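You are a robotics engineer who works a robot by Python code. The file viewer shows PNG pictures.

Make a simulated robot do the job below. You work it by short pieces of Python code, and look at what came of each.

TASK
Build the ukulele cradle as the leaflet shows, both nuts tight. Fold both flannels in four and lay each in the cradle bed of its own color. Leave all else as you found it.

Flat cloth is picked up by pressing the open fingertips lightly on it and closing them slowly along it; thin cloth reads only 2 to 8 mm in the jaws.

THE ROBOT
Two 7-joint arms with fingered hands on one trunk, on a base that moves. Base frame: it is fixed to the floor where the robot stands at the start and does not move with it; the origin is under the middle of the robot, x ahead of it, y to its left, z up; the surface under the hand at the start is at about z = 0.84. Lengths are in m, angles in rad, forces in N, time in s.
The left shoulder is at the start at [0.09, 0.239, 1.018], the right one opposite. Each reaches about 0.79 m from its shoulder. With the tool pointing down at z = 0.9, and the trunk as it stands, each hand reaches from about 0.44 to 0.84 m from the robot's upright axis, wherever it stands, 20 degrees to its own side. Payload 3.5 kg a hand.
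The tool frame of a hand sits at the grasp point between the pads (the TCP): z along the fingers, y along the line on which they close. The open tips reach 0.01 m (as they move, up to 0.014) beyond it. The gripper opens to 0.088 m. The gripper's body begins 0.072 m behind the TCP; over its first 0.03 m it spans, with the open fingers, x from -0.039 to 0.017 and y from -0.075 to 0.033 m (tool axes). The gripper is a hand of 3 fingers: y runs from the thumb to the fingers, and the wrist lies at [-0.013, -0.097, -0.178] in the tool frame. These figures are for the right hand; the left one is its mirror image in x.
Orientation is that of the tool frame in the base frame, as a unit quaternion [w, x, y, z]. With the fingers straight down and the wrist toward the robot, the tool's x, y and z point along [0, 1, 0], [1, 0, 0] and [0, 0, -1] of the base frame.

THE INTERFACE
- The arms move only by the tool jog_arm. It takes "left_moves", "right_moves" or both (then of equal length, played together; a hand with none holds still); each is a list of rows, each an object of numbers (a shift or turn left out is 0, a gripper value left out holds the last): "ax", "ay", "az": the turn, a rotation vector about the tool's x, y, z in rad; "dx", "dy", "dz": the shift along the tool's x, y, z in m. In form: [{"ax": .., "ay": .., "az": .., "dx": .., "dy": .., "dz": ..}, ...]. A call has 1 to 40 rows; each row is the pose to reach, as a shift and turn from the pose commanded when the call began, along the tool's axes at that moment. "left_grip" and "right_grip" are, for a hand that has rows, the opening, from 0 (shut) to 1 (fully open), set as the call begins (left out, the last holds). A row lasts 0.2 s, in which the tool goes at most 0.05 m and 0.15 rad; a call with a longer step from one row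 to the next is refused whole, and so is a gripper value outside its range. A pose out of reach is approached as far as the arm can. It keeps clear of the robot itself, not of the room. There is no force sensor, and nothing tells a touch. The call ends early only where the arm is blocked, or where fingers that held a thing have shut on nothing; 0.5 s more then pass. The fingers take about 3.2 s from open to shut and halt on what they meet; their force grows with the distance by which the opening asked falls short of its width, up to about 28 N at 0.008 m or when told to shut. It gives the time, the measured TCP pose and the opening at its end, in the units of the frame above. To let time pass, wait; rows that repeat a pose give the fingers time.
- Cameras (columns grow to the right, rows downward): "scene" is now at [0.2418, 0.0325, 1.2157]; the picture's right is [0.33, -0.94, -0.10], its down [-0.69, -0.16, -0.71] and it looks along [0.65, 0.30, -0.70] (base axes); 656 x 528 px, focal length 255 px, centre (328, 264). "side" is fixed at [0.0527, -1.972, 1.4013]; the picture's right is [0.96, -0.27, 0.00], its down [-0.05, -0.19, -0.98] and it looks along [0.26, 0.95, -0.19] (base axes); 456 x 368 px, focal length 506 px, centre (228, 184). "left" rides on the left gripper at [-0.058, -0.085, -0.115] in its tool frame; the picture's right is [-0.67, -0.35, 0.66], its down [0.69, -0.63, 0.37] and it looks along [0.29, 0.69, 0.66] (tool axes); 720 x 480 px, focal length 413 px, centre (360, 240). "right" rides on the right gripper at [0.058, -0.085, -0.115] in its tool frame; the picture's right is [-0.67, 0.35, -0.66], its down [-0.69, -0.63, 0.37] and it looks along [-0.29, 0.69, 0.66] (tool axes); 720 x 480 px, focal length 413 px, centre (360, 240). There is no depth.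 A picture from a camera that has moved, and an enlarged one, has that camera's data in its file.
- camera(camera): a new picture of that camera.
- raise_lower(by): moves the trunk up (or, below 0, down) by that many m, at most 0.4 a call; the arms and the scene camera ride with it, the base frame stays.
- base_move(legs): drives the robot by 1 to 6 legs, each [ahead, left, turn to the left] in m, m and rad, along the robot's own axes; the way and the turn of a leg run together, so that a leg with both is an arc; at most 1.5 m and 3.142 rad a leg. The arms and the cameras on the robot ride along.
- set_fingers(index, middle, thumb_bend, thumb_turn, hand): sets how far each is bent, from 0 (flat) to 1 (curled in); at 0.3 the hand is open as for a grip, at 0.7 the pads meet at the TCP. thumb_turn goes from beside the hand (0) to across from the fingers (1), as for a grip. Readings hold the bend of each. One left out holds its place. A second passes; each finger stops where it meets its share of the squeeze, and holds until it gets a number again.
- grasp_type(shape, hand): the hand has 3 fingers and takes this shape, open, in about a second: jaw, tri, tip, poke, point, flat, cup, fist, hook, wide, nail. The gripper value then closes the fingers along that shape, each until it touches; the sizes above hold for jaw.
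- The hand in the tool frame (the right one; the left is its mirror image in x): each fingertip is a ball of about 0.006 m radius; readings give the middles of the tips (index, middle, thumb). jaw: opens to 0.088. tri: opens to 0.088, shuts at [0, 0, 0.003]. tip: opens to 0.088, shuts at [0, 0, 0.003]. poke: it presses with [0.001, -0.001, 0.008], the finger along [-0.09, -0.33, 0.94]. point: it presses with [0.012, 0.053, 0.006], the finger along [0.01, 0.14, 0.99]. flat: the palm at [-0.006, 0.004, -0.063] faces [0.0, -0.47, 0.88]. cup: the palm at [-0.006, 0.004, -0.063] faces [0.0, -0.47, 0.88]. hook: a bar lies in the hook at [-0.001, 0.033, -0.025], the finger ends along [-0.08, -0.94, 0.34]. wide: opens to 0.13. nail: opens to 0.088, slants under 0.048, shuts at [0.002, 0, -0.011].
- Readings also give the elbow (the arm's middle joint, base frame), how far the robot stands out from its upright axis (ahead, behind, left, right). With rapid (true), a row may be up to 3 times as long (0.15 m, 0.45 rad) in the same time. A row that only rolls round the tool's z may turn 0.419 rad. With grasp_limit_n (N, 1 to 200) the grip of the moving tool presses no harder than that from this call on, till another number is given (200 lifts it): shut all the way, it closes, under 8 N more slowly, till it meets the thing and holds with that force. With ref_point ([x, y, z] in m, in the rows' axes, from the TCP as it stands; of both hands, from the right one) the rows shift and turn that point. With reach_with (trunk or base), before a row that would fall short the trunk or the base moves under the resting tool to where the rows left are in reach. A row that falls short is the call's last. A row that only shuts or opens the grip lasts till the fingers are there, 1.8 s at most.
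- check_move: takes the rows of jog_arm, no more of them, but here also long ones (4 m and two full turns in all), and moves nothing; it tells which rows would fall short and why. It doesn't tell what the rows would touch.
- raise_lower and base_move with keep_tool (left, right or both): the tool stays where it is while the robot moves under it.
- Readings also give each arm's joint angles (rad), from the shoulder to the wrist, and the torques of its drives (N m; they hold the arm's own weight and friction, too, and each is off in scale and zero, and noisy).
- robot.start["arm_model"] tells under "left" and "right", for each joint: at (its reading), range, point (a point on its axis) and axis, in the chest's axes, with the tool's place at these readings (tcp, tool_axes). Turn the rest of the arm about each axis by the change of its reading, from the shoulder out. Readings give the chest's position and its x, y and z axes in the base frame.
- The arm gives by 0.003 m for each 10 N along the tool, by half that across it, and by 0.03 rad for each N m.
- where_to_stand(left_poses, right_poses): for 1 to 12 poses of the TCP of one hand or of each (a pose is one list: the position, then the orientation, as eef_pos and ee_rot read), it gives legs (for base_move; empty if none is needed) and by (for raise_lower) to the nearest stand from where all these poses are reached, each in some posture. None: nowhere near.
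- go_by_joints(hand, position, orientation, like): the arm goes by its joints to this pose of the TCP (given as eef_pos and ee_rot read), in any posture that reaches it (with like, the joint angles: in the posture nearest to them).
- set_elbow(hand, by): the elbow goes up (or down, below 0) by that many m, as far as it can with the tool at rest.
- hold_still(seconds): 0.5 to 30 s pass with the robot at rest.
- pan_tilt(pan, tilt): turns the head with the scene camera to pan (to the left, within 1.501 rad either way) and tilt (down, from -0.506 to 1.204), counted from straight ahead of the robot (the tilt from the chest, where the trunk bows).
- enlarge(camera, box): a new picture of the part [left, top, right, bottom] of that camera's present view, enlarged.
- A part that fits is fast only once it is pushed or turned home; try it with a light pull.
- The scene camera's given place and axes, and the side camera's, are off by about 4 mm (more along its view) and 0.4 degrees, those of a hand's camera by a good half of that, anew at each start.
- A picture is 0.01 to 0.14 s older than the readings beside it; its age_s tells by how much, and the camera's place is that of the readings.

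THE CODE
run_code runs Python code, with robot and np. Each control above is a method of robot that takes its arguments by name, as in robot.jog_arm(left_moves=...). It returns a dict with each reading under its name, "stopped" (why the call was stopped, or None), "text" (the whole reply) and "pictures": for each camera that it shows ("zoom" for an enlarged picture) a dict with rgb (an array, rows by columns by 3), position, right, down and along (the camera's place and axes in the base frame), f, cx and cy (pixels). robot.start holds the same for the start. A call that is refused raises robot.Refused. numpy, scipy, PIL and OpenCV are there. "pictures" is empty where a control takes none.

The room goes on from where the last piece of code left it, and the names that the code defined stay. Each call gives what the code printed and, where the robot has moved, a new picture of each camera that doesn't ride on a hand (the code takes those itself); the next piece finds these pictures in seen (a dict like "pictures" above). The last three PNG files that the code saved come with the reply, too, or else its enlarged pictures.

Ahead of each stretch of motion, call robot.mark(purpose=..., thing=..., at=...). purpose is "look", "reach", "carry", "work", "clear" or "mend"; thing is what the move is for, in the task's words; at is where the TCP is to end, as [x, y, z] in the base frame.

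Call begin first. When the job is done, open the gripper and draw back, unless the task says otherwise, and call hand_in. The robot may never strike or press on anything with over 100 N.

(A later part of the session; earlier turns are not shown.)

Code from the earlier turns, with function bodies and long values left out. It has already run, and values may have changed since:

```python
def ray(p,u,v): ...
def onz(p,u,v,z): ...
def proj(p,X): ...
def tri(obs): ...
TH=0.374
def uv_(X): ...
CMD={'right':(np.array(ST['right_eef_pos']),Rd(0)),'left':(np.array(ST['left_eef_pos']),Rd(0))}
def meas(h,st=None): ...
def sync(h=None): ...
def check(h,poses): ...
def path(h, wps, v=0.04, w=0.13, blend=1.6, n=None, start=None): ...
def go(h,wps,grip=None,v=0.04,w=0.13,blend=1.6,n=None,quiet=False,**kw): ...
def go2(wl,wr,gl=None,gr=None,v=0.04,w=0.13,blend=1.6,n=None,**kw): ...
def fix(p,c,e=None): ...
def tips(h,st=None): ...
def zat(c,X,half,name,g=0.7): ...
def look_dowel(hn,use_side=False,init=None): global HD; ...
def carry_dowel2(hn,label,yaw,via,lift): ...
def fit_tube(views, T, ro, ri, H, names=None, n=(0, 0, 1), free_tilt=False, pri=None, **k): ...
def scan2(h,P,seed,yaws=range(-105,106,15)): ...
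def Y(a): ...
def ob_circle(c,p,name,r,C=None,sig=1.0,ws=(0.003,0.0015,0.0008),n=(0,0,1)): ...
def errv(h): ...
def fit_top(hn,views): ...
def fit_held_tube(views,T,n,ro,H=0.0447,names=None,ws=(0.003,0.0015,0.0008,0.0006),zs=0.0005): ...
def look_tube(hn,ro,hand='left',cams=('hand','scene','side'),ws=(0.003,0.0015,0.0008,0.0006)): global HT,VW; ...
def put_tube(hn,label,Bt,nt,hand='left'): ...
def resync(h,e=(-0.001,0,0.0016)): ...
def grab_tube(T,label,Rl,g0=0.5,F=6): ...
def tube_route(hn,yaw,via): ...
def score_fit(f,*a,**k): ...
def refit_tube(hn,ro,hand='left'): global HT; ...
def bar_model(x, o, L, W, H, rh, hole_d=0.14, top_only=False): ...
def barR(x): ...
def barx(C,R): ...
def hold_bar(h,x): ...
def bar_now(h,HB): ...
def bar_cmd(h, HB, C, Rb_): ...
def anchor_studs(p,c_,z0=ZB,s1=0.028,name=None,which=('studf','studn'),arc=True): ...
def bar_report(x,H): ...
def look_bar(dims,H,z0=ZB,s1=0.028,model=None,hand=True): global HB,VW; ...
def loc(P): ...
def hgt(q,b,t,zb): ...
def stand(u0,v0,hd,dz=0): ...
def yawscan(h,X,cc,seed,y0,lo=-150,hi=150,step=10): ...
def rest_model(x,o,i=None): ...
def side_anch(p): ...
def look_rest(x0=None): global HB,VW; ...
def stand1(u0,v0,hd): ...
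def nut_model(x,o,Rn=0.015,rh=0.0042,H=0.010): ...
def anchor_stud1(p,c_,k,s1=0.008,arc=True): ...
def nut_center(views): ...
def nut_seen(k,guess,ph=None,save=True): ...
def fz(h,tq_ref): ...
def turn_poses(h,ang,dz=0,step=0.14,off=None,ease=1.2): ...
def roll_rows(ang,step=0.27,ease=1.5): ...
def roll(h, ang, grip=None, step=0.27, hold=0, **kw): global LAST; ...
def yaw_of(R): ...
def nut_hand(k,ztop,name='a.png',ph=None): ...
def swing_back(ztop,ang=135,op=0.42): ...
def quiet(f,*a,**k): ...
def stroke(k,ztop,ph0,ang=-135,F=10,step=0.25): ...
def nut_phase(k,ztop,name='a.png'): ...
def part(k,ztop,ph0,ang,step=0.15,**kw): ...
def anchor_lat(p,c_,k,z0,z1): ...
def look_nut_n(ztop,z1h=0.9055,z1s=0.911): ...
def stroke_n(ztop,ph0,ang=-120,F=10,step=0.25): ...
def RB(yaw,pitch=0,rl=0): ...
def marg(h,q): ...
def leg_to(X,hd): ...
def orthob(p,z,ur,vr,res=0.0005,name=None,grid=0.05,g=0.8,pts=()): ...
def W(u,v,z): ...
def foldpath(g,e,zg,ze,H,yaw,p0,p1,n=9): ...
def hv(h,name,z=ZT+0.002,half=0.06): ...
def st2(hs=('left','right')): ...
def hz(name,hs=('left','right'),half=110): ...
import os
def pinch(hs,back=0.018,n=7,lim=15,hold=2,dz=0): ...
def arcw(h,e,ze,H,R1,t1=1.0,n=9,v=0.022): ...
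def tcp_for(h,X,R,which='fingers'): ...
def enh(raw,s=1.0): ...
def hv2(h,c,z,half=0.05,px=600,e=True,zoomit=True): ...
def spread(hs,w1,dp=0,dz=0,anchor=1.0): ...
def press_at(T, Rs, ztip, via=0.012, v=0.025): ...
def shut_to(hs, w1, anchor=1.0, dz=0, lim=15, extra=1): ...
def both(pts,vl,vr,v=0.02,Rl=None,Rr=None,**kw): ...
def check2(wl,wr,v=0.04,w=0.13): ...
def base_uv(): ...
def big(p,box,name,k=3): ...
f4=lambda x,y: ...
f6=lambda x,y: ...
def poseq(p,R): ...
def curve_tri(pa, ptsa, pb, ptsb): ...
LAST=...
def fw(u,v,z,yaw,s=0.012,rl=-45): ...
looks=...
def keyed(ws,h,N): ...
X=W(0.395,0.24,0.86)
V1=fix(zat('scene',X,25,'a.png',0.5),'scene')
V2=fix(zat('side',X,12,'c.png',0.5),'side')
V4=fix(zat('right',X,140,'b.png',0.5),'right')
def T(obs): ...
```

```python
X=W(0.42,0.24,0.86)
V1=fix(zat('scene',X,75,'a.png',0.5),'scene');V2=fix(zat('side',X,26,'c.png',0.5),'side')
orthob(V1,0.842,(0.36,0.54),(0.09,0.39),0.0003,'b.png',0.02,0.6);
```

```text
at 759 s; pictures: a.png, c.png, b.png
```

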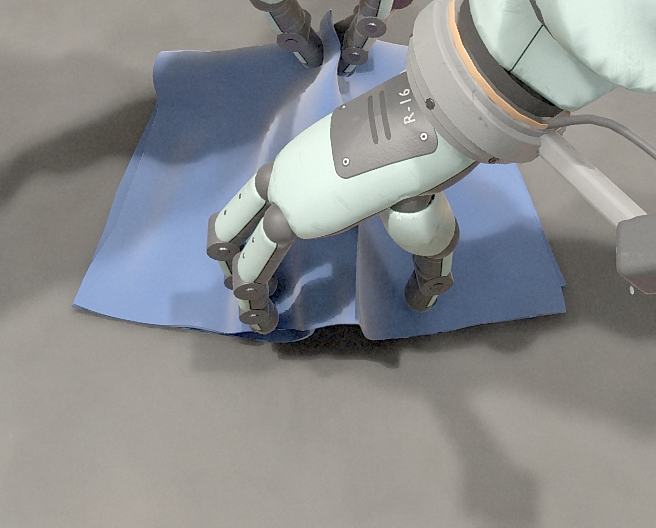

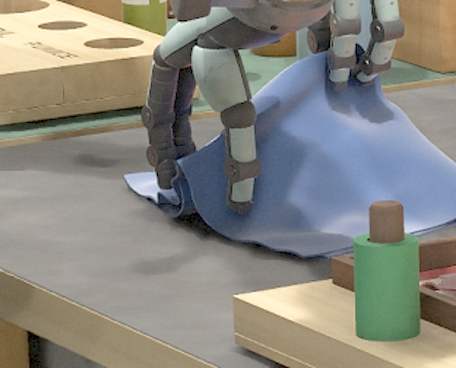

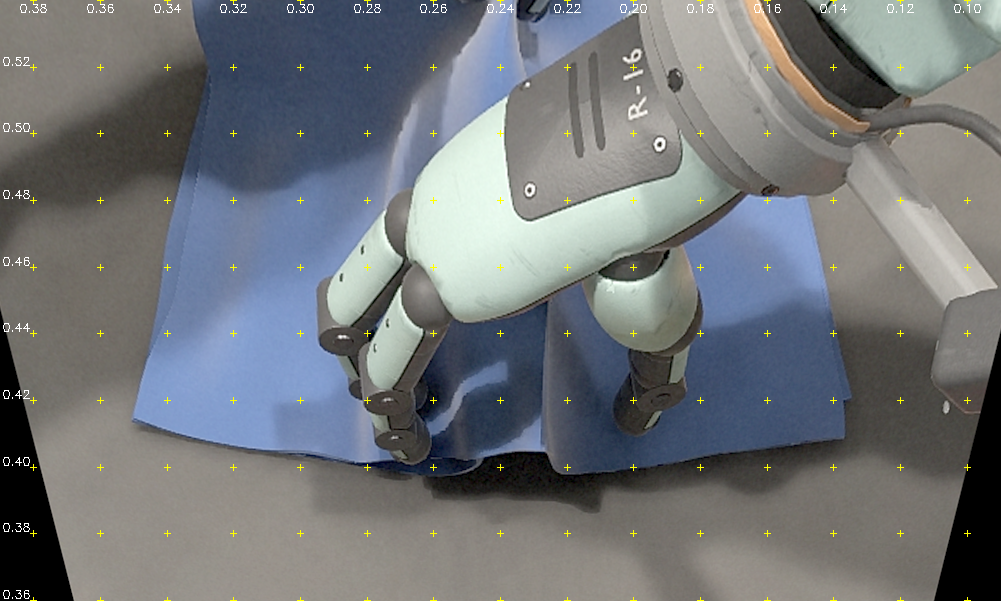

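```python
for p in (25,-25):
    R=RB(92.5,p);print(p,uv_(R[:,1]).round(3),uv_(R[:,2]).round(3))
sg=1 if RB(92.5,25)[2,1]<0 else -1
Rt=RB(92.5,sg*25)
Pf=W(0.4125,0.263,0.8555)
Pt=Pf-Rt@np.array([-0.002,0.0285,0.003])
print(sg,uv_(Pt).round(4))
print(check('right',path('right',[(Pt,Rt)],0.02,0.1)))
print(LAST['right_elbow'] if 'right_elbow' in LAST else [k for k in LAST.keys()])
```

```text
25 [-0.04   0.905  0.423] [-0.018  0.422 -0.906]
-25 [-0.04   0.905 -0.423] [ 0.018 -0.422 -0.906]
-1 [0.4116 0.2384 0.8703]
every row is in reach
right fingertips at the last pose, as now bent (base frame): [[0.28, 0.393, 0.853], [0.293, 0.399, 0.853], [0.309, 0.342, 0.881]]
[0.34, -0.005, 1.098]
at 759 s; pictures: scene, side
```

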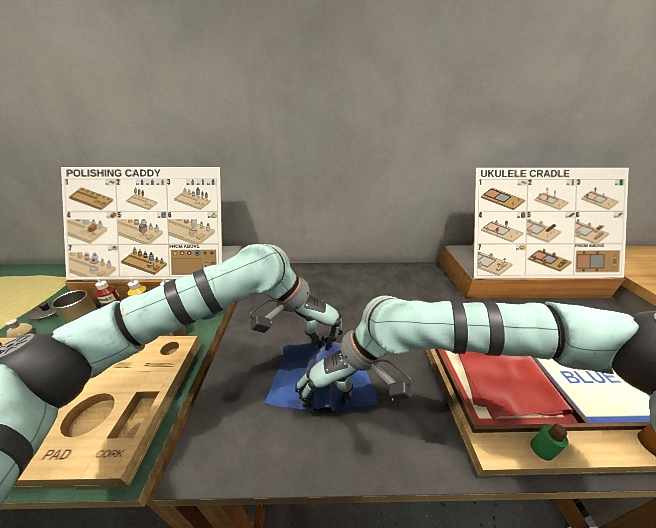

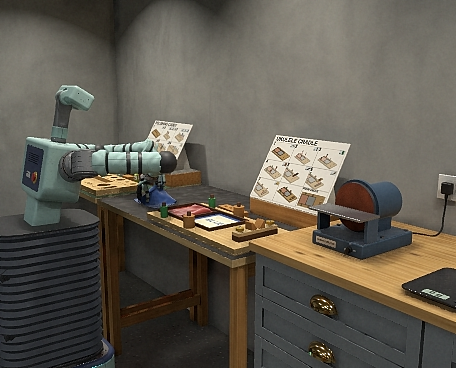

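```python
robot.mark(purpose="reach",thing="blue flannel",at=Pt.tolist())
go('right',[(Pt,Rt)],grip=0.044/0.088,v=0.02,w=0.09,quiet=True)
st2(['left','right'])
X=W(0.40,0.24,0.865)
V1=fix(zat('scene',X,36,'a.png',0.5),'scene');V2=fix(zat('side',X,14,'c.png',0.5),'side');V4=fix(zat('right',X,140,'b.png',0.5),'right')
```

```text
left [0.49   0.2369 0.9159] err [ 0.2 -0.6  0.1] w 0.0024 tq [13.66, 4.02, 6.14, 0.55, 0.2, 0.34, 0.0] tips [[0.4841, 0.2328, 0.9128], [0.4999, 0.2323, 0.9124], [0.4885, 0.2455, 0.9141]]
right [0.4105 0.2367 0.8701] err [-0.3 -2.  -0.2] w 0.0432 tq [11.94, 2.81, 4.84, -0.64, 0.15, -0.03, -0.03] tips [[0.405, 0.2596, 0.8551], [0.4183, 0.2607, 0.8555], [0.4117, 0.2109, 0.8798]]
at 761 s; pictures: scene, side, a.png, c.png, b.png
```

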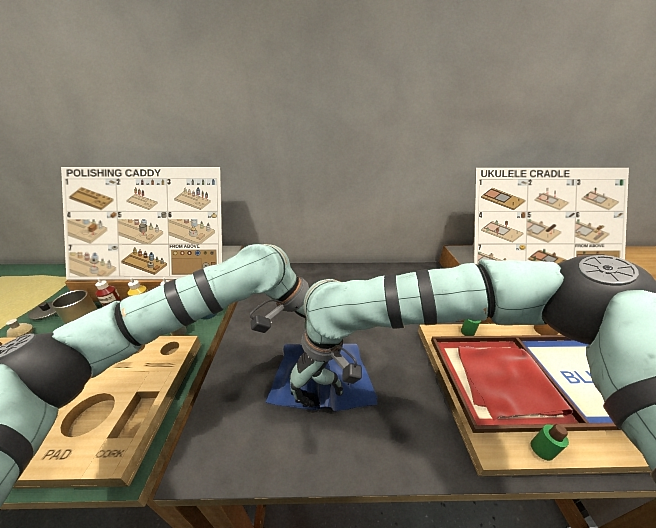

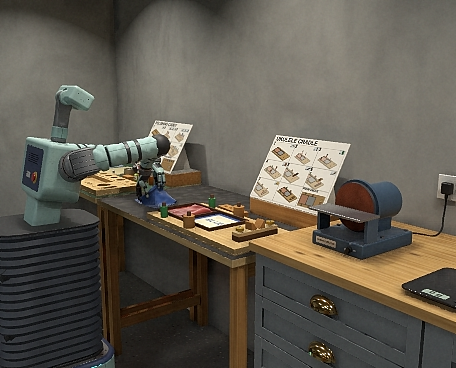

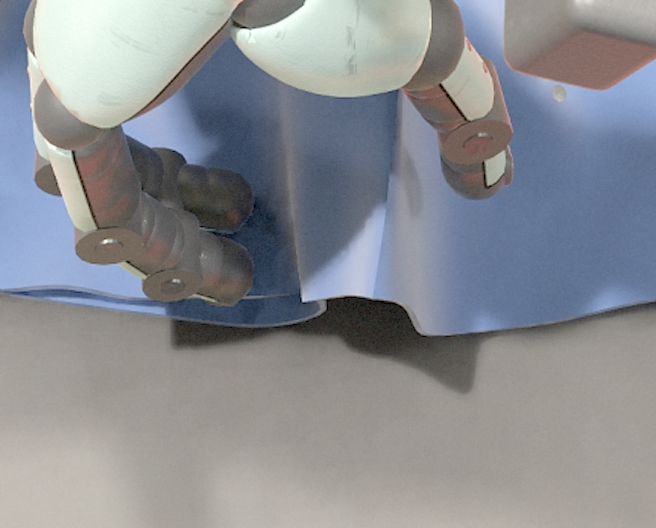

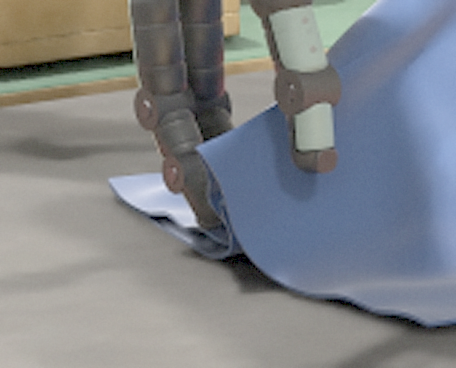

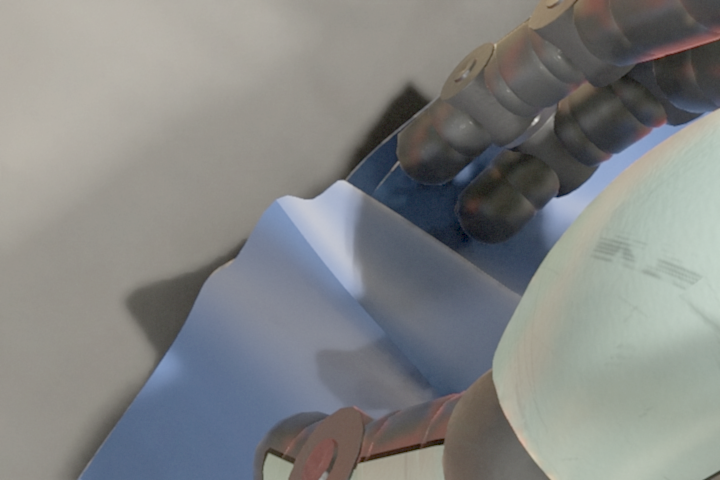

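```python
robot.mark(purpose="work",thing="blue flannel",at=CMD['right'][0].tolist())
shut_to(['right'],0.0,anchor=0,dz=0.0,lim=9,extra=2)
st2(['left','right'])
X=W(0.40,0.24,0.865)
V1=fix(zat('scene',X,36,'a.png',0.5),'scene');V2=fix(zat('side',X,14,'c.png',0.5),'side');V4=fix(zat('right',X,140,'b.png',0.5),'right')
```

```text
left [0.4901 0.2368 0.9158] err [ 0.3 -0.6 -0. ] w 0.0024 tq [13.88, 4.4, 6.15, 0.38, 0.2, 0.38, 0.0] tips [[0.4842, 0.2327, 0.9127], [0.5, 0.2322, 0.9123], [0.4886, 0.2454, 0.914]]
right [0.4104 0.2367 0.8701] err [-0.5 -2.  -0.2] w 0.0 tq [11.51, 3.24, 4.87, -0.41, 0.1, 0.07, -0.01] tips [[0.4066, 0.2382, 0.8665], [0.4181, 0.2374, 0.8652], [0.4106, 0.2262, 0.872]]
at 765 s; pictures: scene, side, a.png, c.png, b.png
```

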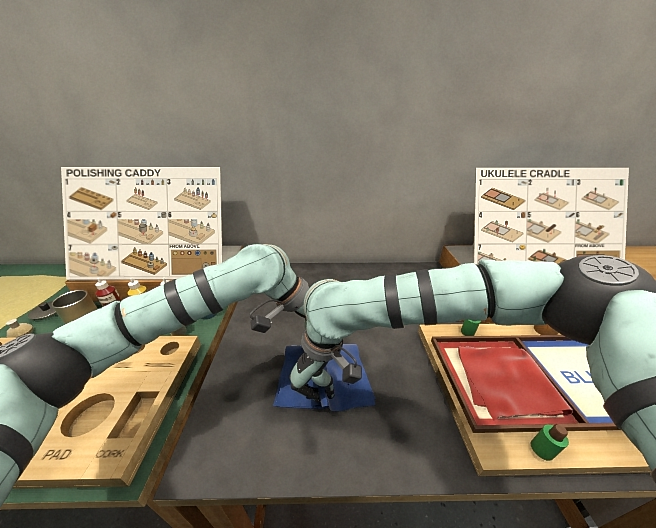

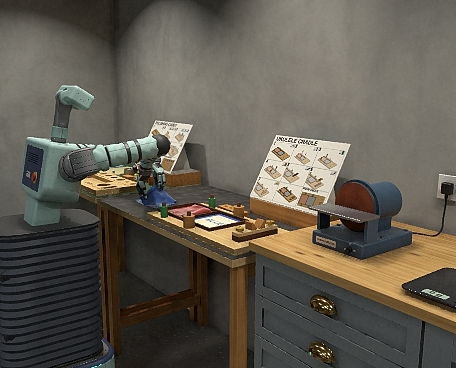

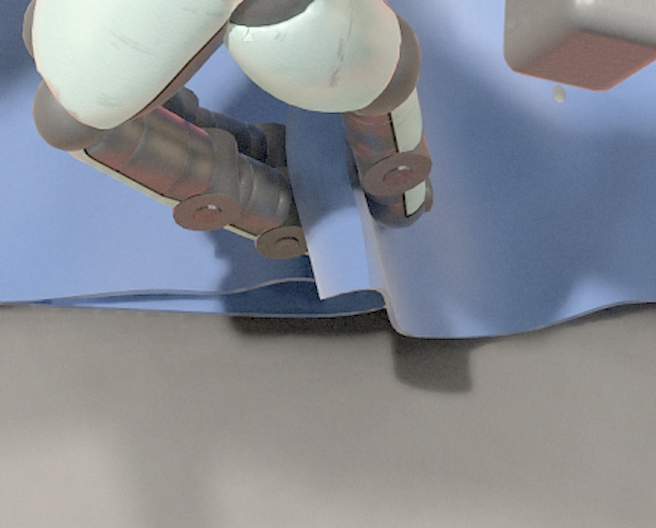

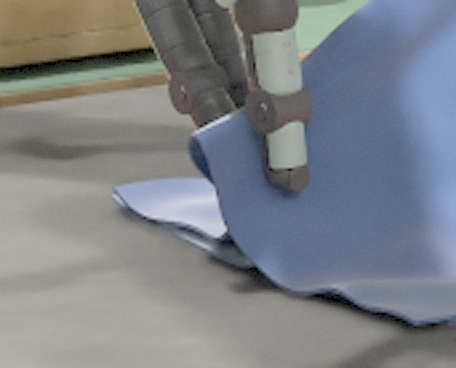

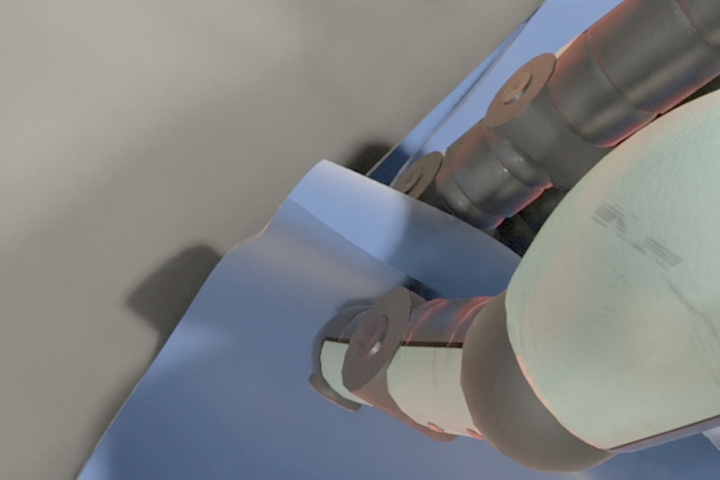

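```python
PL=W(0.488,0.237,0.945);PR=W(0.397,0.236,0.945)
robot.mark(purpose="work",thing="blue flannel",at=PR.tolist())
go2([(PL,RB(-90,1))],[(PR,RB(90,1))],v=0.012,w=0.07,quiet=True)
st2(['left','right'])
X=W(0.40,0.24,0.90)
V1=fix(zat('scene',X,50,'a.png',0.5),'scene');V2=fix(zat('side',X,24,'c.png',0.5),'side');hz('b.png')
```

```text
left [0.4874 0.2358 0.9453] err [-0.1 -1.3  0.3] w 0.0024 tq [13.9, 4.74, 6.04, -0.2, -0.27, 0.26, -0.09] tips [[0.4814, 0.2319, 0.9423], [0.4976, 0.2302, 0.9427], [0.4862, 0.2445, 0.9434]]
right [0.3962 0.2337 0.9447] err [ 0.1 -2.4 -0.3] w 0.0 tq [10.79, 2.64, 5.25, 0.33, 0.52, 0.23, 0.18] tips [[0.3925, 0.2368, 0.9421], [0.4049, 0.2367, 0.9388], [0.3959, 0.2234, 0.9419]]
at 768 s; pictures: scene, side, a.png, c.png, b.png
```

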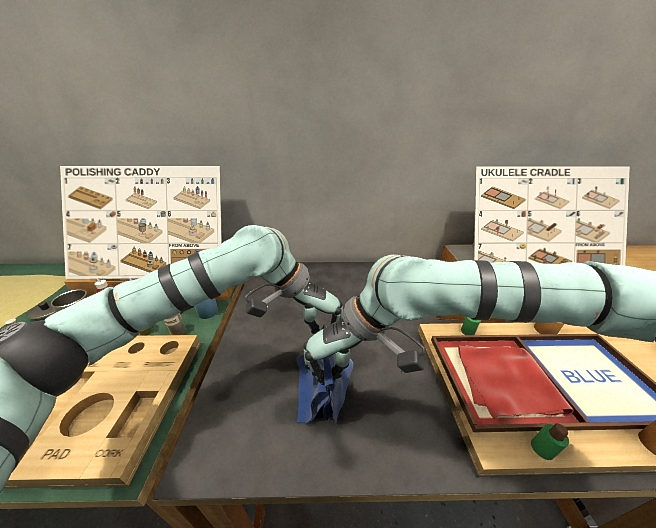

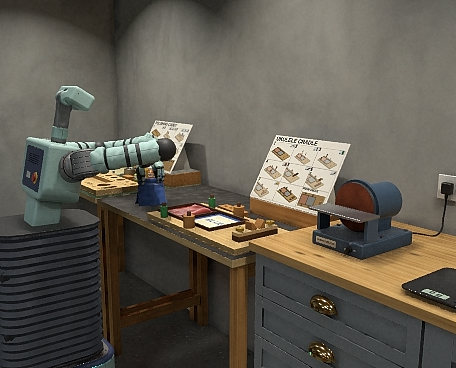

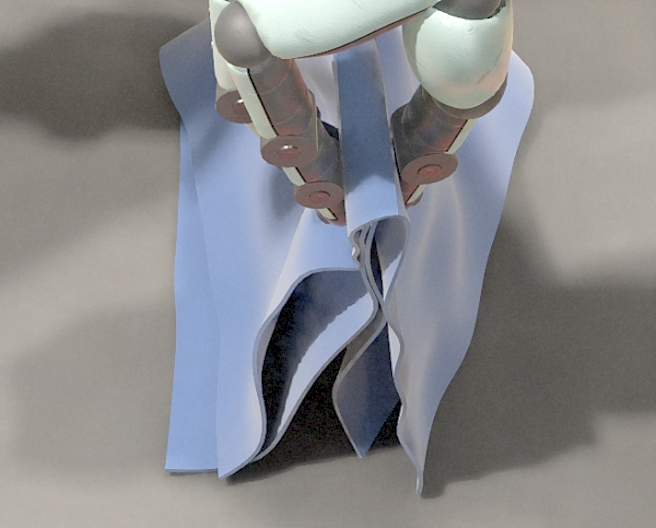

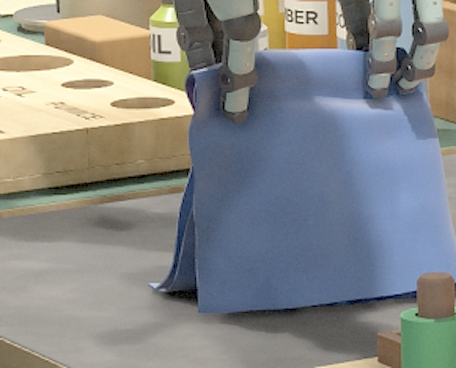

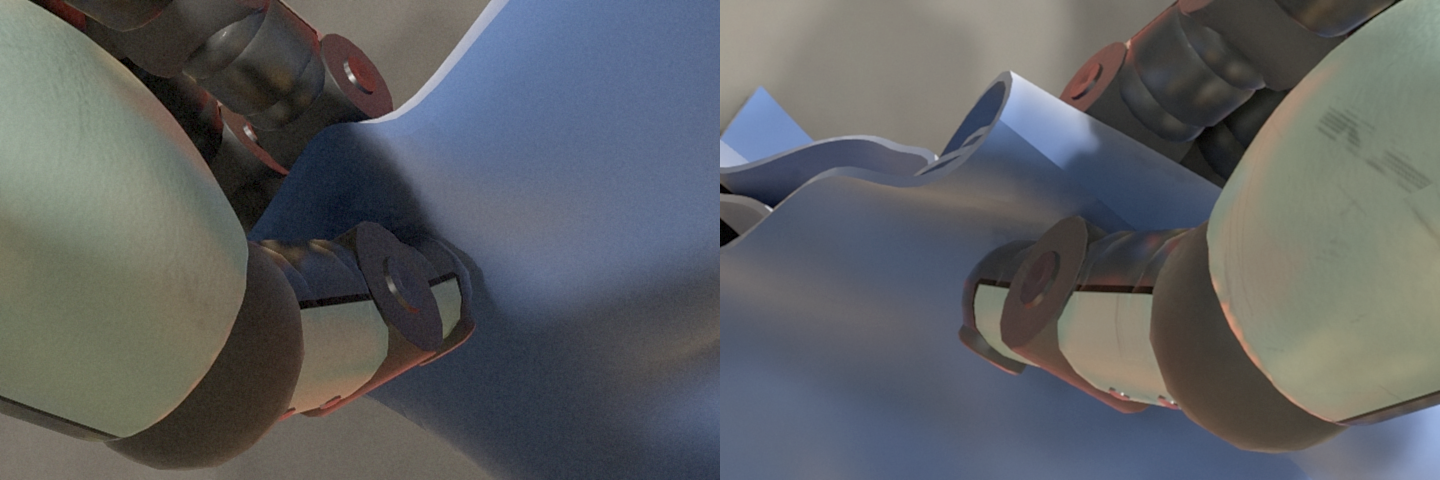

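```python
PL=W(0.490,0.237,1.06);PR=W(0.399,0.236,1.06)
robot.mark(purpose="carry",thing="blue flannel",at=W(0.395,-0.20,1.06).tolist())
go2([(PL,RB(-90,1))],[(PR,RB(90,1))],v=0.022,w=0.07,quiet=True)
print(LAST['left_grip_width'],LAST['right_grip_width'],LAST['stopped'])
if LAST['stopped'] is None:
    LAST=robot.base_move(legs=[leg_to(W(-0.057,-0.20,0),TH)]);sync()
    print(LAST['stopped'],base_uv())
st2(['left','right'])
X=(meas('left')[0]+meas('right')[0])/2-np.array([0,0,0.08])
V1=fix(zat('scene',X,80,'a.png',0.5),'scene');V2=fix(zat('side',X,40,'c.png',0.5),'side')
```

```text
0.0024 0.0 None
None (array([-0.0618, -0.1905]), 0.368)
left [ 0.4847 -0.1886  1.0603] err [0. 0. 0.] w 0.0024 tq [14.34, 4.3, 5.49, -1.12, -0.32, 0.26, -0.07] tips [[0.4786, -0.1925, 1.0573], [0.4949, -0.1942, 1.0577], [0.4834, -0.18, 1.0584]]
right [ 0.3931 -0.1908  1.0593] err [0. 0. 0.] w 0.0 tq [10.1, 2.66, 5.36, -0.42, 0.64, 0.2, 0.06] tips [[0.3873, -0.1892, 1.0568], [0.4018, -0.1877, 1.0534], [0.3928, -0.2011, 1.0564]]
at 775 s; pictures: scene, side, a.png, c.png
```

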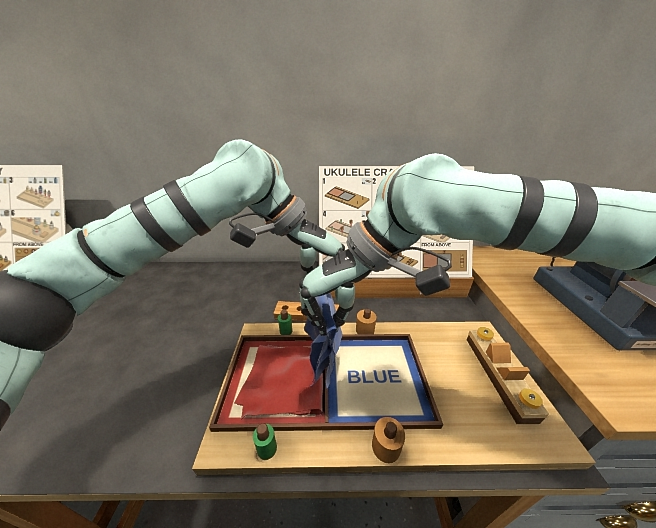

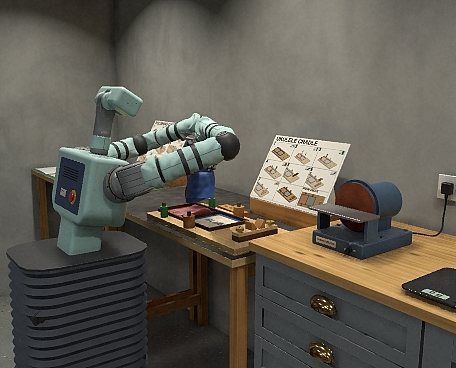

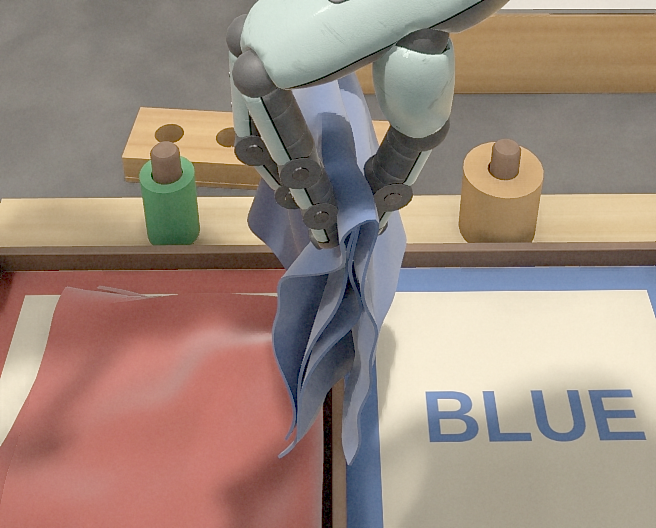

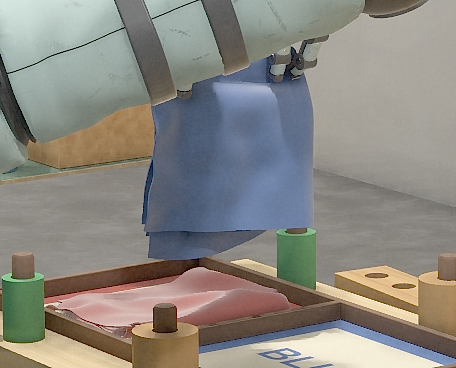

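```python
T([(V1,280,458),(V2,149,259)])
T([(V1,348,464),(V2,146,232)])
T([(V1,293,440),(V2,142,222)])
for px in [(314,228),(265,233),(200,258)]:
    o,d=ray(V2,*px)
    for vv in (-0.165,-0.195):
        t=(vv-uv_(o)[1])/uv_(d)[1];print(px,uv_(o+t*d).round(4))
for px in [(249,222)]:
    print(uv_(onz(V1,*px,0.955)).round(4))
Vb=fix(zat('scene',W(0.443,-0.25,0.87),120,'a.png',0.6),'scene')
orthob(Vb,0.880,(0.31,0.58),(-0.42,0.02),0.0004,'b.png',0.02,0.6);
```

```text
[ 0.3855 -0.1702  0.929 ] [0.4 0.4]
[ 0.3664 -0.197   0.956 ] [0.6 0.6]
[ 0.3754 -0.1766  0.9579] [1.1 1.1]
(314, 228) [ 0.5327 -0.165   0.9306]
(314, 228) [ 0.5114 -0.195   0.939 ]
(265, 233) [ 0.4889 -0.165   0.9329]
(265, 233) [ 0.4683 -0.195   0.9412]
(200, 258) [ 0.4322 -0.165   0.9222]
(200, 258) [ 0.4127 -0.195   0.9308]
[ 0.4856 -0.1519  0.955 ]
at 775 s; pictures: a.png, b.png
```

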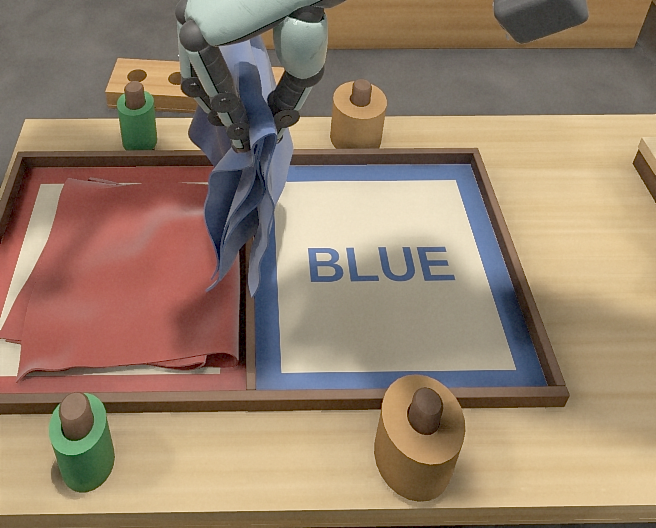

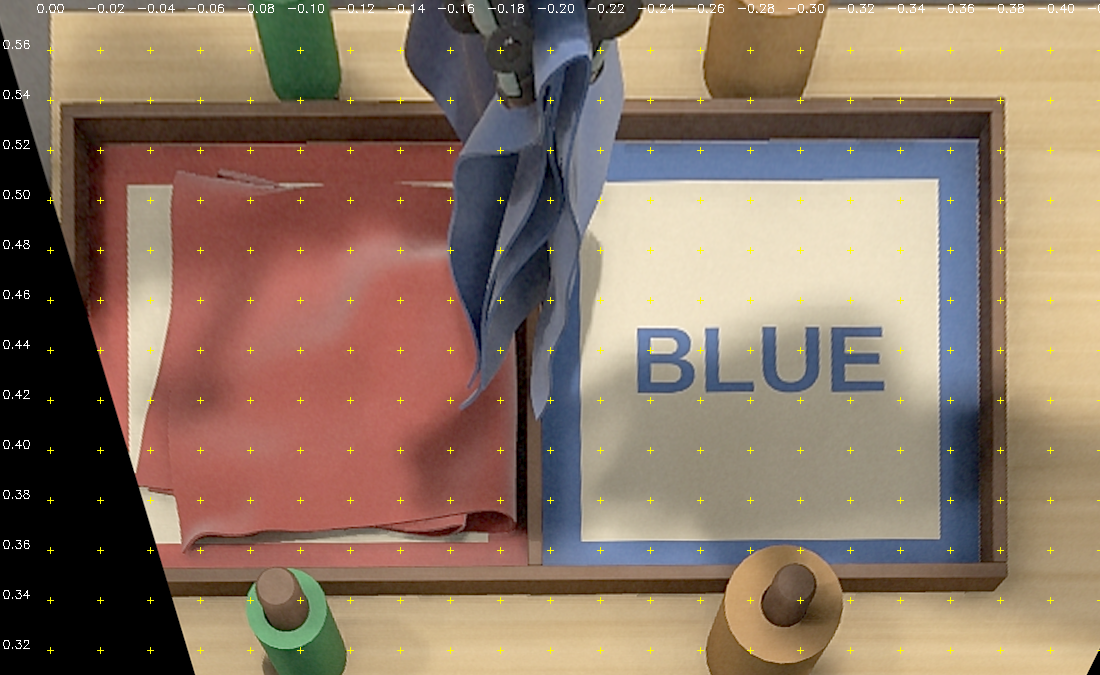

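```python
LAY=[(-0.222,1.012,0),(-0.243,0.976,2),(-0.306,0.915,10),(-0.333,0.892,15)]
uL,uR=0.4895,0.398
wl=[(W(uL,v,z),RB(-90,1-p),0.016) for v,z,p in LAY];wr=[(W(uR,v,z),RB(90,1+p),0.016) for v,z,p in LAY]
c=check2(wl,wr);print(c)
if 'every row is in reach' in c and 'short' not in c:
    robot.mark(purpose="carry",thing="blue flannel",at=wr[-1][0].tolist())
    go2(wl,wr,v=0.016,quiet=True)
    st2(['left','right'])
    X=W(0.443,-0.287,0.88)
    V1=fix(zat('scene',X,80,'a.png',0.5),'scene');V2=fix(zat('side',X,40,'c.png',0.5),'side');hz('b.png')
```

```text
every row is in reach
left fingertips at the last pose, as now bent (base frame): [[0.573, -0.138, 0.888], [0.588, -0.133, 0.888], [0.573, -0.124, 0.892]]
right fingertips at the last pose, as now bent (base frame): [[0.487, -0.165, 0.89], [0.499, -0.159, 0.888], [0.497, -0.175, 0.886]]
left [ 0.4897 -0.3358  0.8919] err [ 1.2 -2.6 -0.1] w 0.0024 tq [14.65, 5.32, 4.25, 0.3, -0.24, 0.25, -0.08] tips [[0.4836, -0.3388, 0.888], [0.4998, -0.3406, 0.888], [0.4885, -0.327, 0.8923]]
right [ 0.3987 -0.3354  0.8919] err [ 1.6 -1.9 -0.1] w 0.0 tq [7.95, 5.45, 4.74, 0.74, 0.51, -0.13, 0.06] tips [[0.3929, -0.3331, 0.89], [0.4074, -0.3309, 0.8869], [0.3984, -0.3446, 0.8864]]
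at 778 s; pictures: scene, side, a.png, c.png, b.png
```

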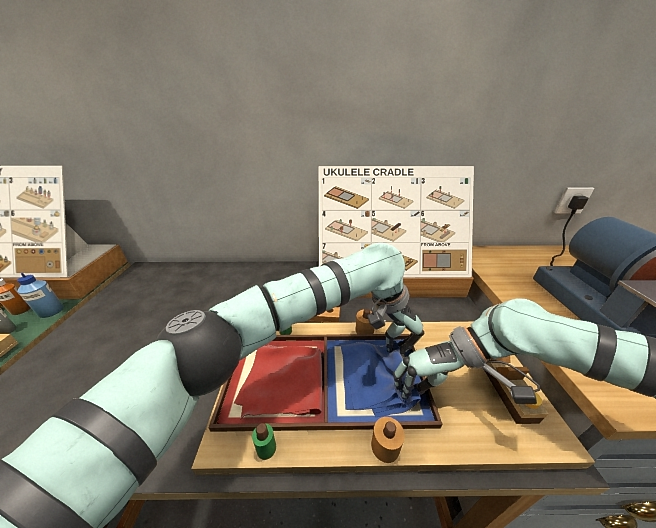

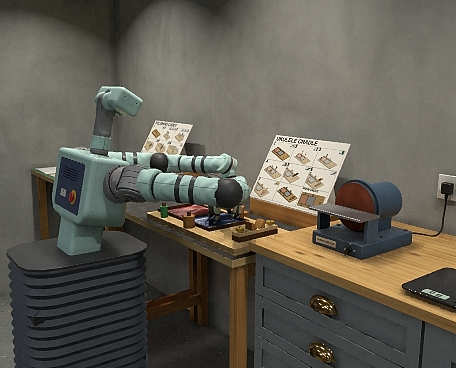

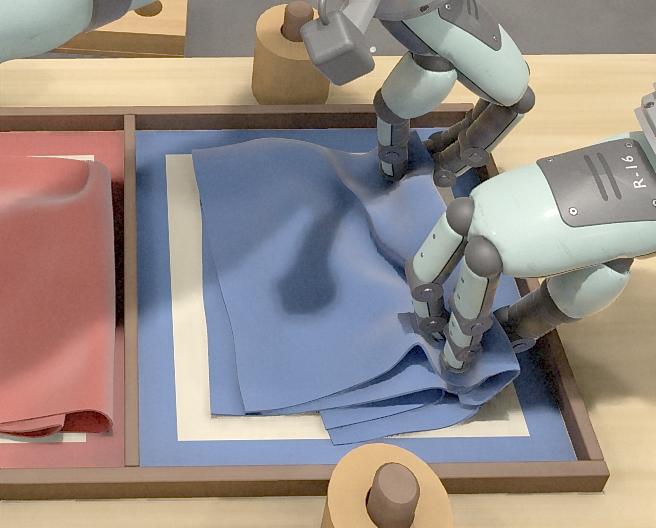

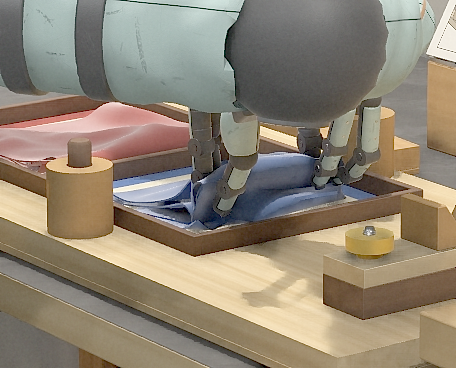

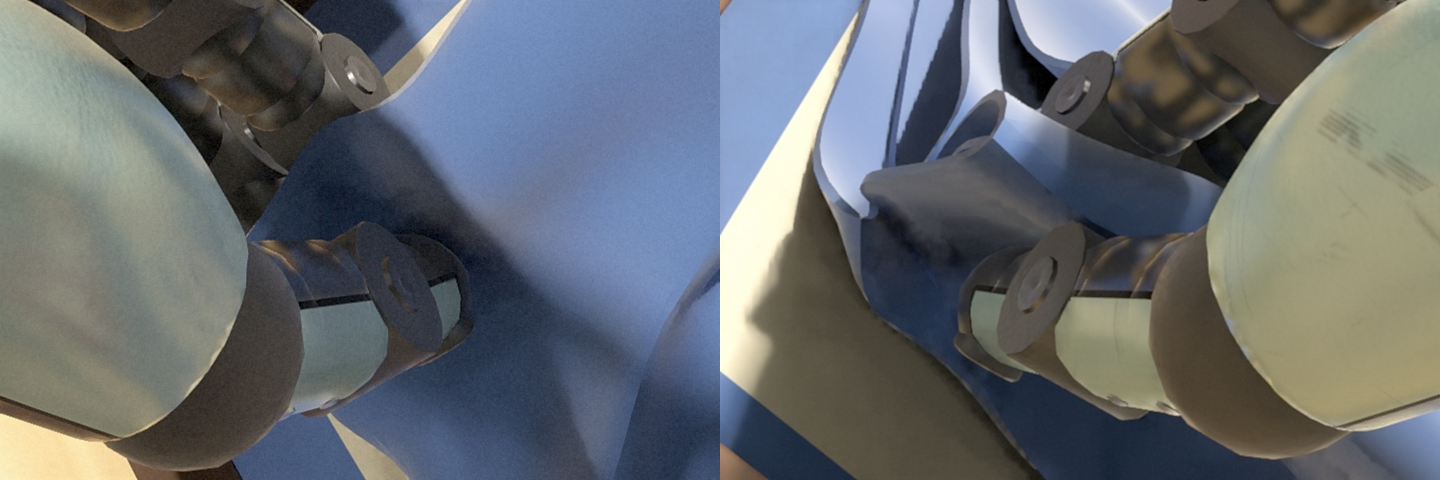

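```python
orthob(V1,0.872,(0.34,0.55),(-0.39,-0.18),0.0003,'a.png',0.02,0.6);
Vb=fix(zat('scene',W(0.443,-0.45,0.87),120,'t.png',0.6),'scene');os.remove('t.png')
orthob(Vb,0.870,(0.28,0.62),(-0.64,-0.30),0.0005,'b.png',0.04,0.6);
UP=[(-0.335,0.955,6),(-0.365,1.022,0),(-0.46,1.022,0)]
LAY2=[(-0.455,1.004,0),(-0.41,0.985,0),(-0.345,0.965,-2),(-0.29,0.928,-8),(-0.243,0.892,-15)]
def LR(L,s): return [(W(uL,v,z),RB(-90,1-p),s) for v,z,p in L],[(W(uR,v,z),RB(90,1+p),s) for v,z,p in L]
wl,wr=LR(UP+LAY2,0.02)
print(check2(wl,wr))
```

```text
left hand would fall short: row 11, 12, 13, 14, 15 (row 11: the arm would meet the robot's body; short by 0.017 m and 0.0 rad; another posture of the arm reaches the last pose; with reach_with the robot looks for a place from which the rows are in reach)
left fingertips at the last pose, as now bent (base frame): [[0.541, -0.055, 0.89], [0.556, -0.05, 0.89], [0.541, -0.042, 0.887]]
right fingertips at the last pose, as now bent (base frame): [[0.455, -0.083, 0.889], [0.467, -0.077, 0.887], [0.465, -0.092, 0.892]]
at 778 s; pictures: scene, side, a.png, b.png
```

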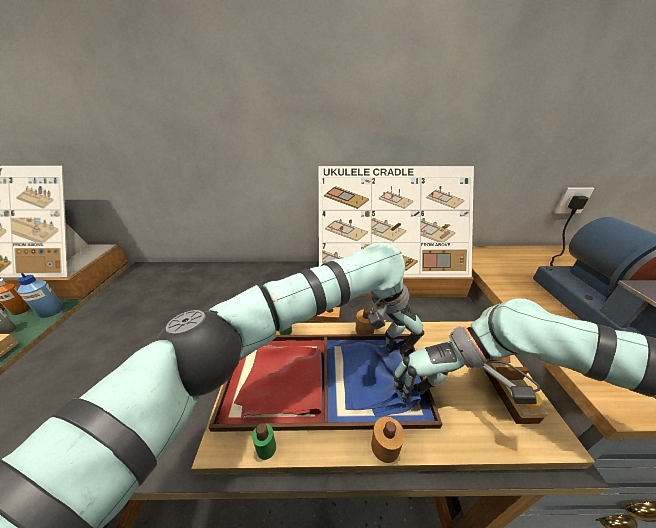

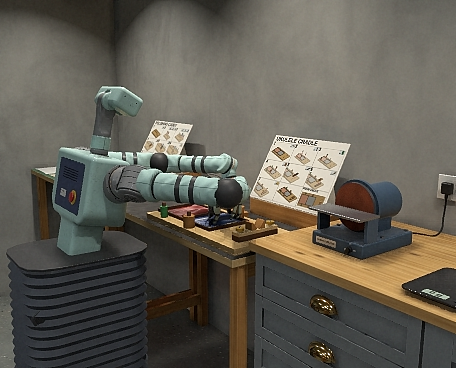

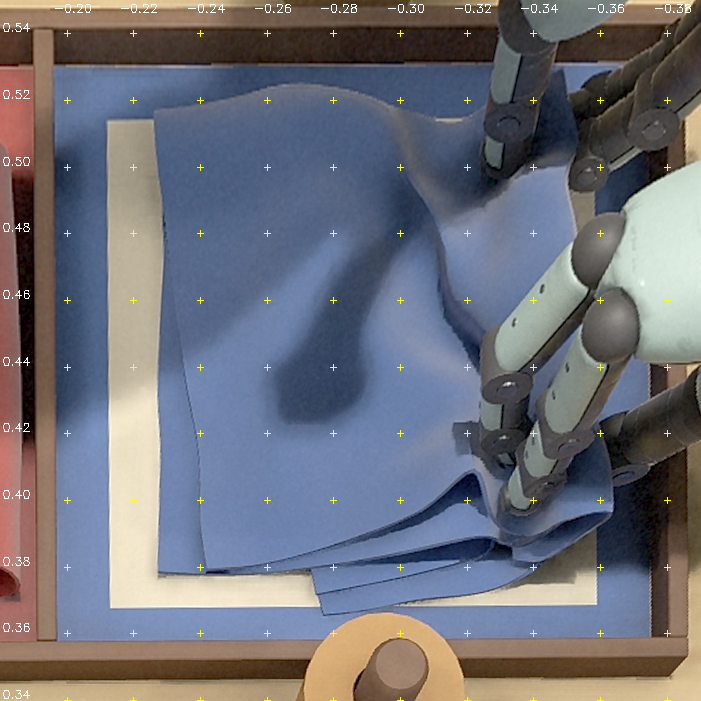

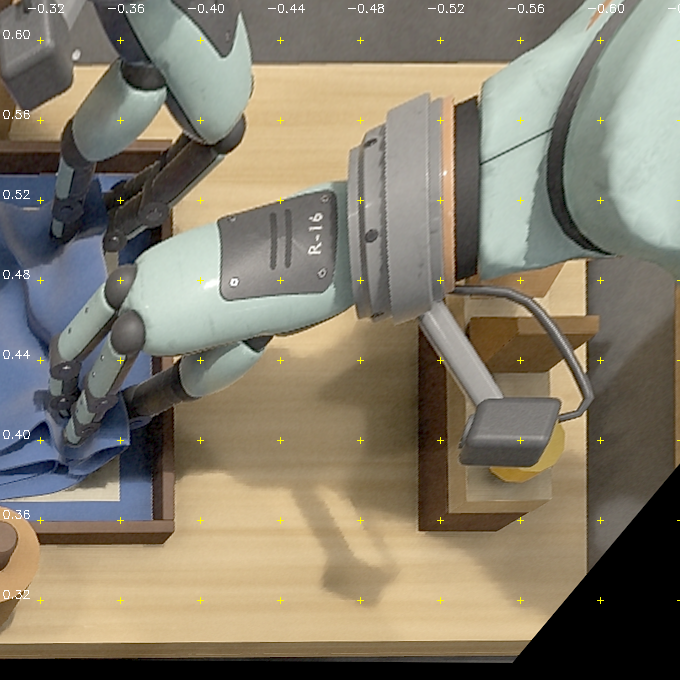

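```python
for pp,v0 in [(-12,-0.455),(-15,-0.455),(-15,-0.445)]:
    UP=[(-0.335,0.955,4),(-0.365,1.022,-6),(v0-0.003,1.022,pp)]
    LAY2=[(v0,1.004,pp),(-0.41,0.985,pp),(-0.345,0.965,pp),(-0.29,0.928,-15),(-0.243,0.892,-15)]
    wl,wr=LR(UP+LAY2,0.02)
    print(pp,v0,check2(wl,wr))
```

```text
-12 -0.455 left hand would fall short: row 13 (row 13: the arm would meet the robot's body; short by 0.008 m and 0.0 rad; another posture of the arm reaches the last pose; with reach_with the robot looks for a place from which the rows are in reach)
left fingertips at the last pose, as now bent (base frame): [[0.541, -0.055, 0.89], [0.556, -0.05, 0.89], [0.541, -0.042, 0.887]]
right fingertips at the last pose, as now bent (base frame): [[0.455, -0.083, 0.889], [0.467, -0.077, 0.887], [0.465, -0.092, 0.892]]
-15 -0.455 every row is in reach
left fingertips at the last pose, as now bent (base frame): [[0.541, -0.055, 0.89], [0.556, -0.05, 0.89], [0.541, -0.042, 0.887]]
right fingertips at the last pose, as now bent (base frame): [[0.455, -0.083, 0.889], [0.467, -0.077, 0.887], [0.465, -0.092, 0.892]]
-15 -0.445 every row is in reach
left fingertips at the last pose, as now bent (base frame): [[0.541, -0.055, 0.89], [0.556, -0.05, 0.89], [0.541, -0.042, 0.887]]
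right fingertips at the last pose, as now bent (base frame): [[0.455, -0.083, 0.889], [0.467, -0.077, 0.887], [0.465, -0.092, 0.892]]
at 778 s; pictures: scene, side
```

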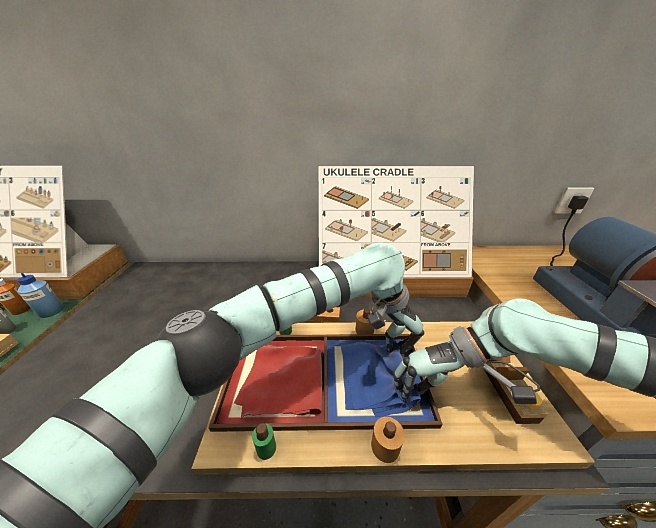

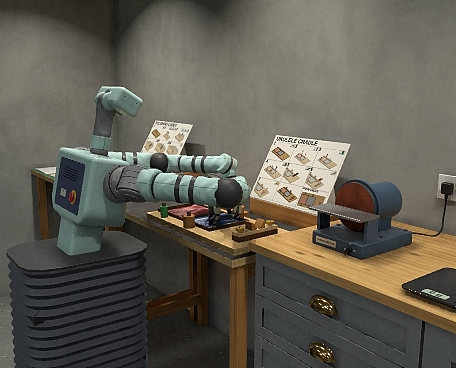

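```python
UP=[(-0.335,0.955,4),(-0.365,1.022,-7),(-0.448,1.022,-15)]
wl,wr=LR(UP,0.018)
robot.mark(purpose="mend",thing="blue flannel",at=wr[-1][0].tolist())
go2(wl,wr,v=0.018,quiet=True)
st2(['left','right']);print(LAST['stopped'])
X=(meas('left')[0]+meas('right')[0])/2-np.array([0,0,0.08])
V1=fix(zat('scene',X,80,'a.png',0.5),'scene');V2=fix(zat('side',X,40,'c.png',0.5),'side');hz('b.png',half=240)
```

```text
left [ 0.4896 -0.4496  1.0218] err [ 0.7 -1.5 -0.2] w 0.0024 tq [13.96, 5.57, 4.02, 1.26, 0.26, 0.34, 0.0] tips [[0.4835, -0.4542, 1.0198], [0.4997, -0.4557, 1.0208], [0.4884, -0.4417, 1.0178]]
right [ 0.3988 -0.4499  1.0223] err [ 1.4 -1.5  0.3] w 0.0 tq [8.29, 2.9, 4.85, -0.28, 0.34, 0.1, -0.06] tips [[0.3923, -0.4495, 1.0186], [0.4075, -0.4485, 1.0158], [0.3985, -0.4606, 1.0222]]
None
at 784 s; pictures: scene, side, a.png, c.png, b.png
```

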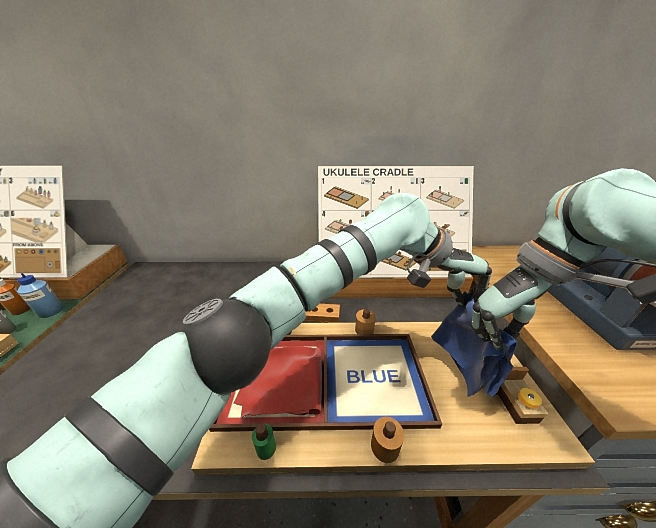

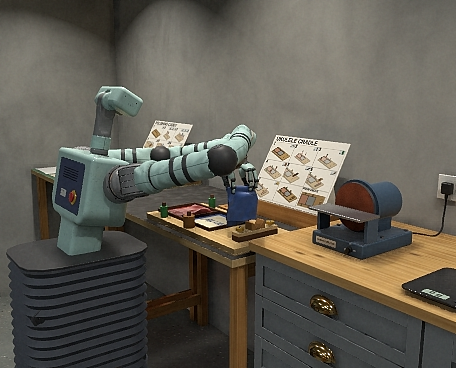

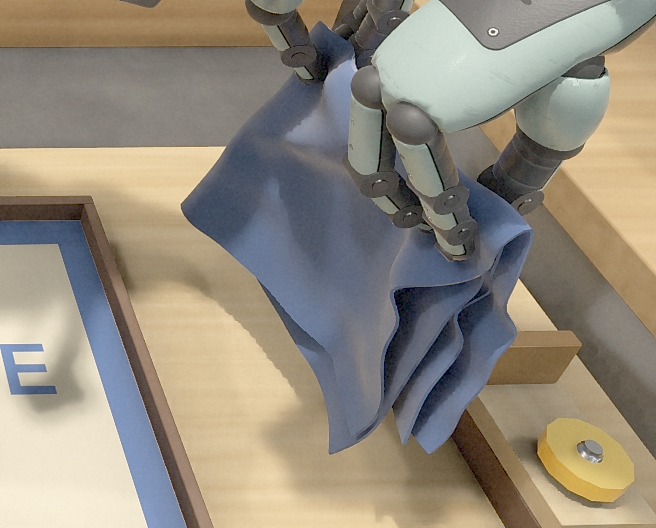

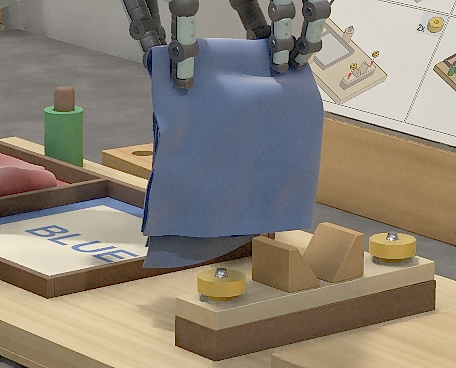

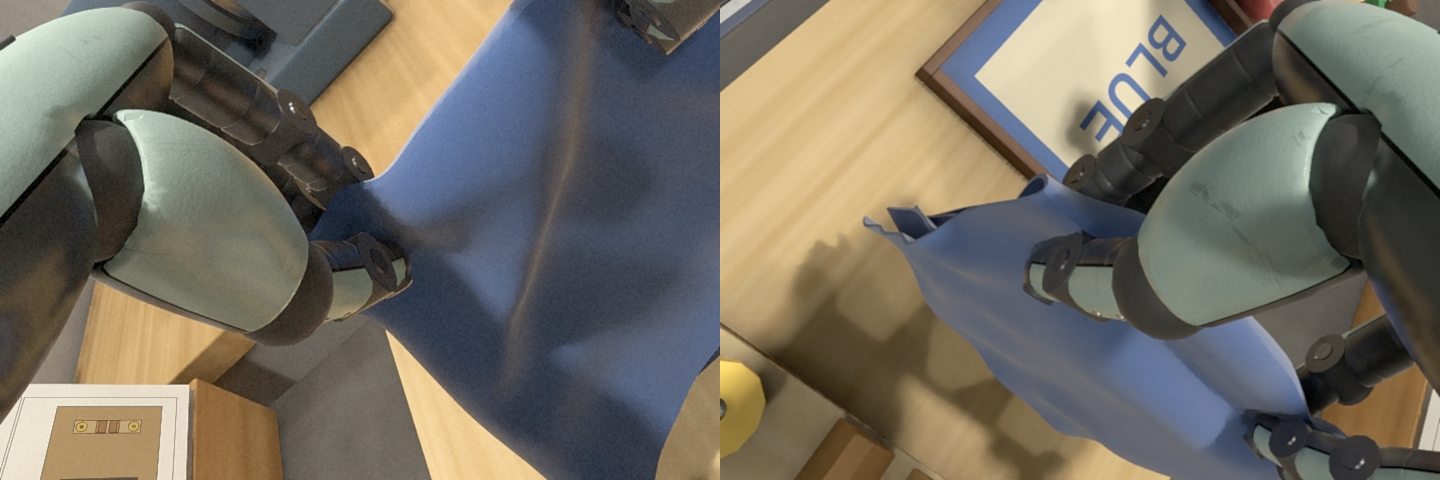

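```python
T([(V1,330,453),(V2,142,267)])
T([(V1,430,453),(V2,143,235)])
T([(V1,403,444),(V2,143,232)])
o,d=ray(V1,181,207);pL=meas('left')[0]
for z in (0.90,0.91,0.92,0.93,0.94):
    X=onz(V1,181,207,z);print(z,uv_(X).round(4),np.linalg.norm(X-pL).round(4),proj(V2,X).round())
curve_tri(V1,[(258,277),(300,345),(325,410)],V2,[(142,267),(200,262),(252,240),(290,215)]);
```

```text
[ 0.3866 -0.4368  0.8945] [0.2 0.2]
[ 0.37   -0.4597  0.9233] [0.1 0.1]
[ 0.375  -0.4522  0.9223] [0.7 0.7]
0.9 [ 0.5151 -0.4181  0.9   ] 0.1284 [279. 221.]
0.91 [ 0.5062 -0.4128  0.91  ] 0.1189 [264. 207.]
0.92 [ 0.4972 -0.4075  0.92  ] 0.1105 [249. 193.]
0.93 [ 0.4883 -0.4021  0.93  ] 0.1034 [233. 179.]
0.94 [ 0.4794 -0.3968  0.94  ] 0.0979 [218. 165.]
(258, 277) [250. 241.] [ 0.4721 -0.4409  0.8985] [0.0001 0.0001]
(300, 345) [214. 256.] [ 0.4374 -0.4468  0.8953] [0.0001 0.0001]
(325, 410) [174. 264.] [ 0.4064 -0.4441  0.8943] [0.0002 0.0002]
at 784 s; pictures: none, as the robot has not moved
```

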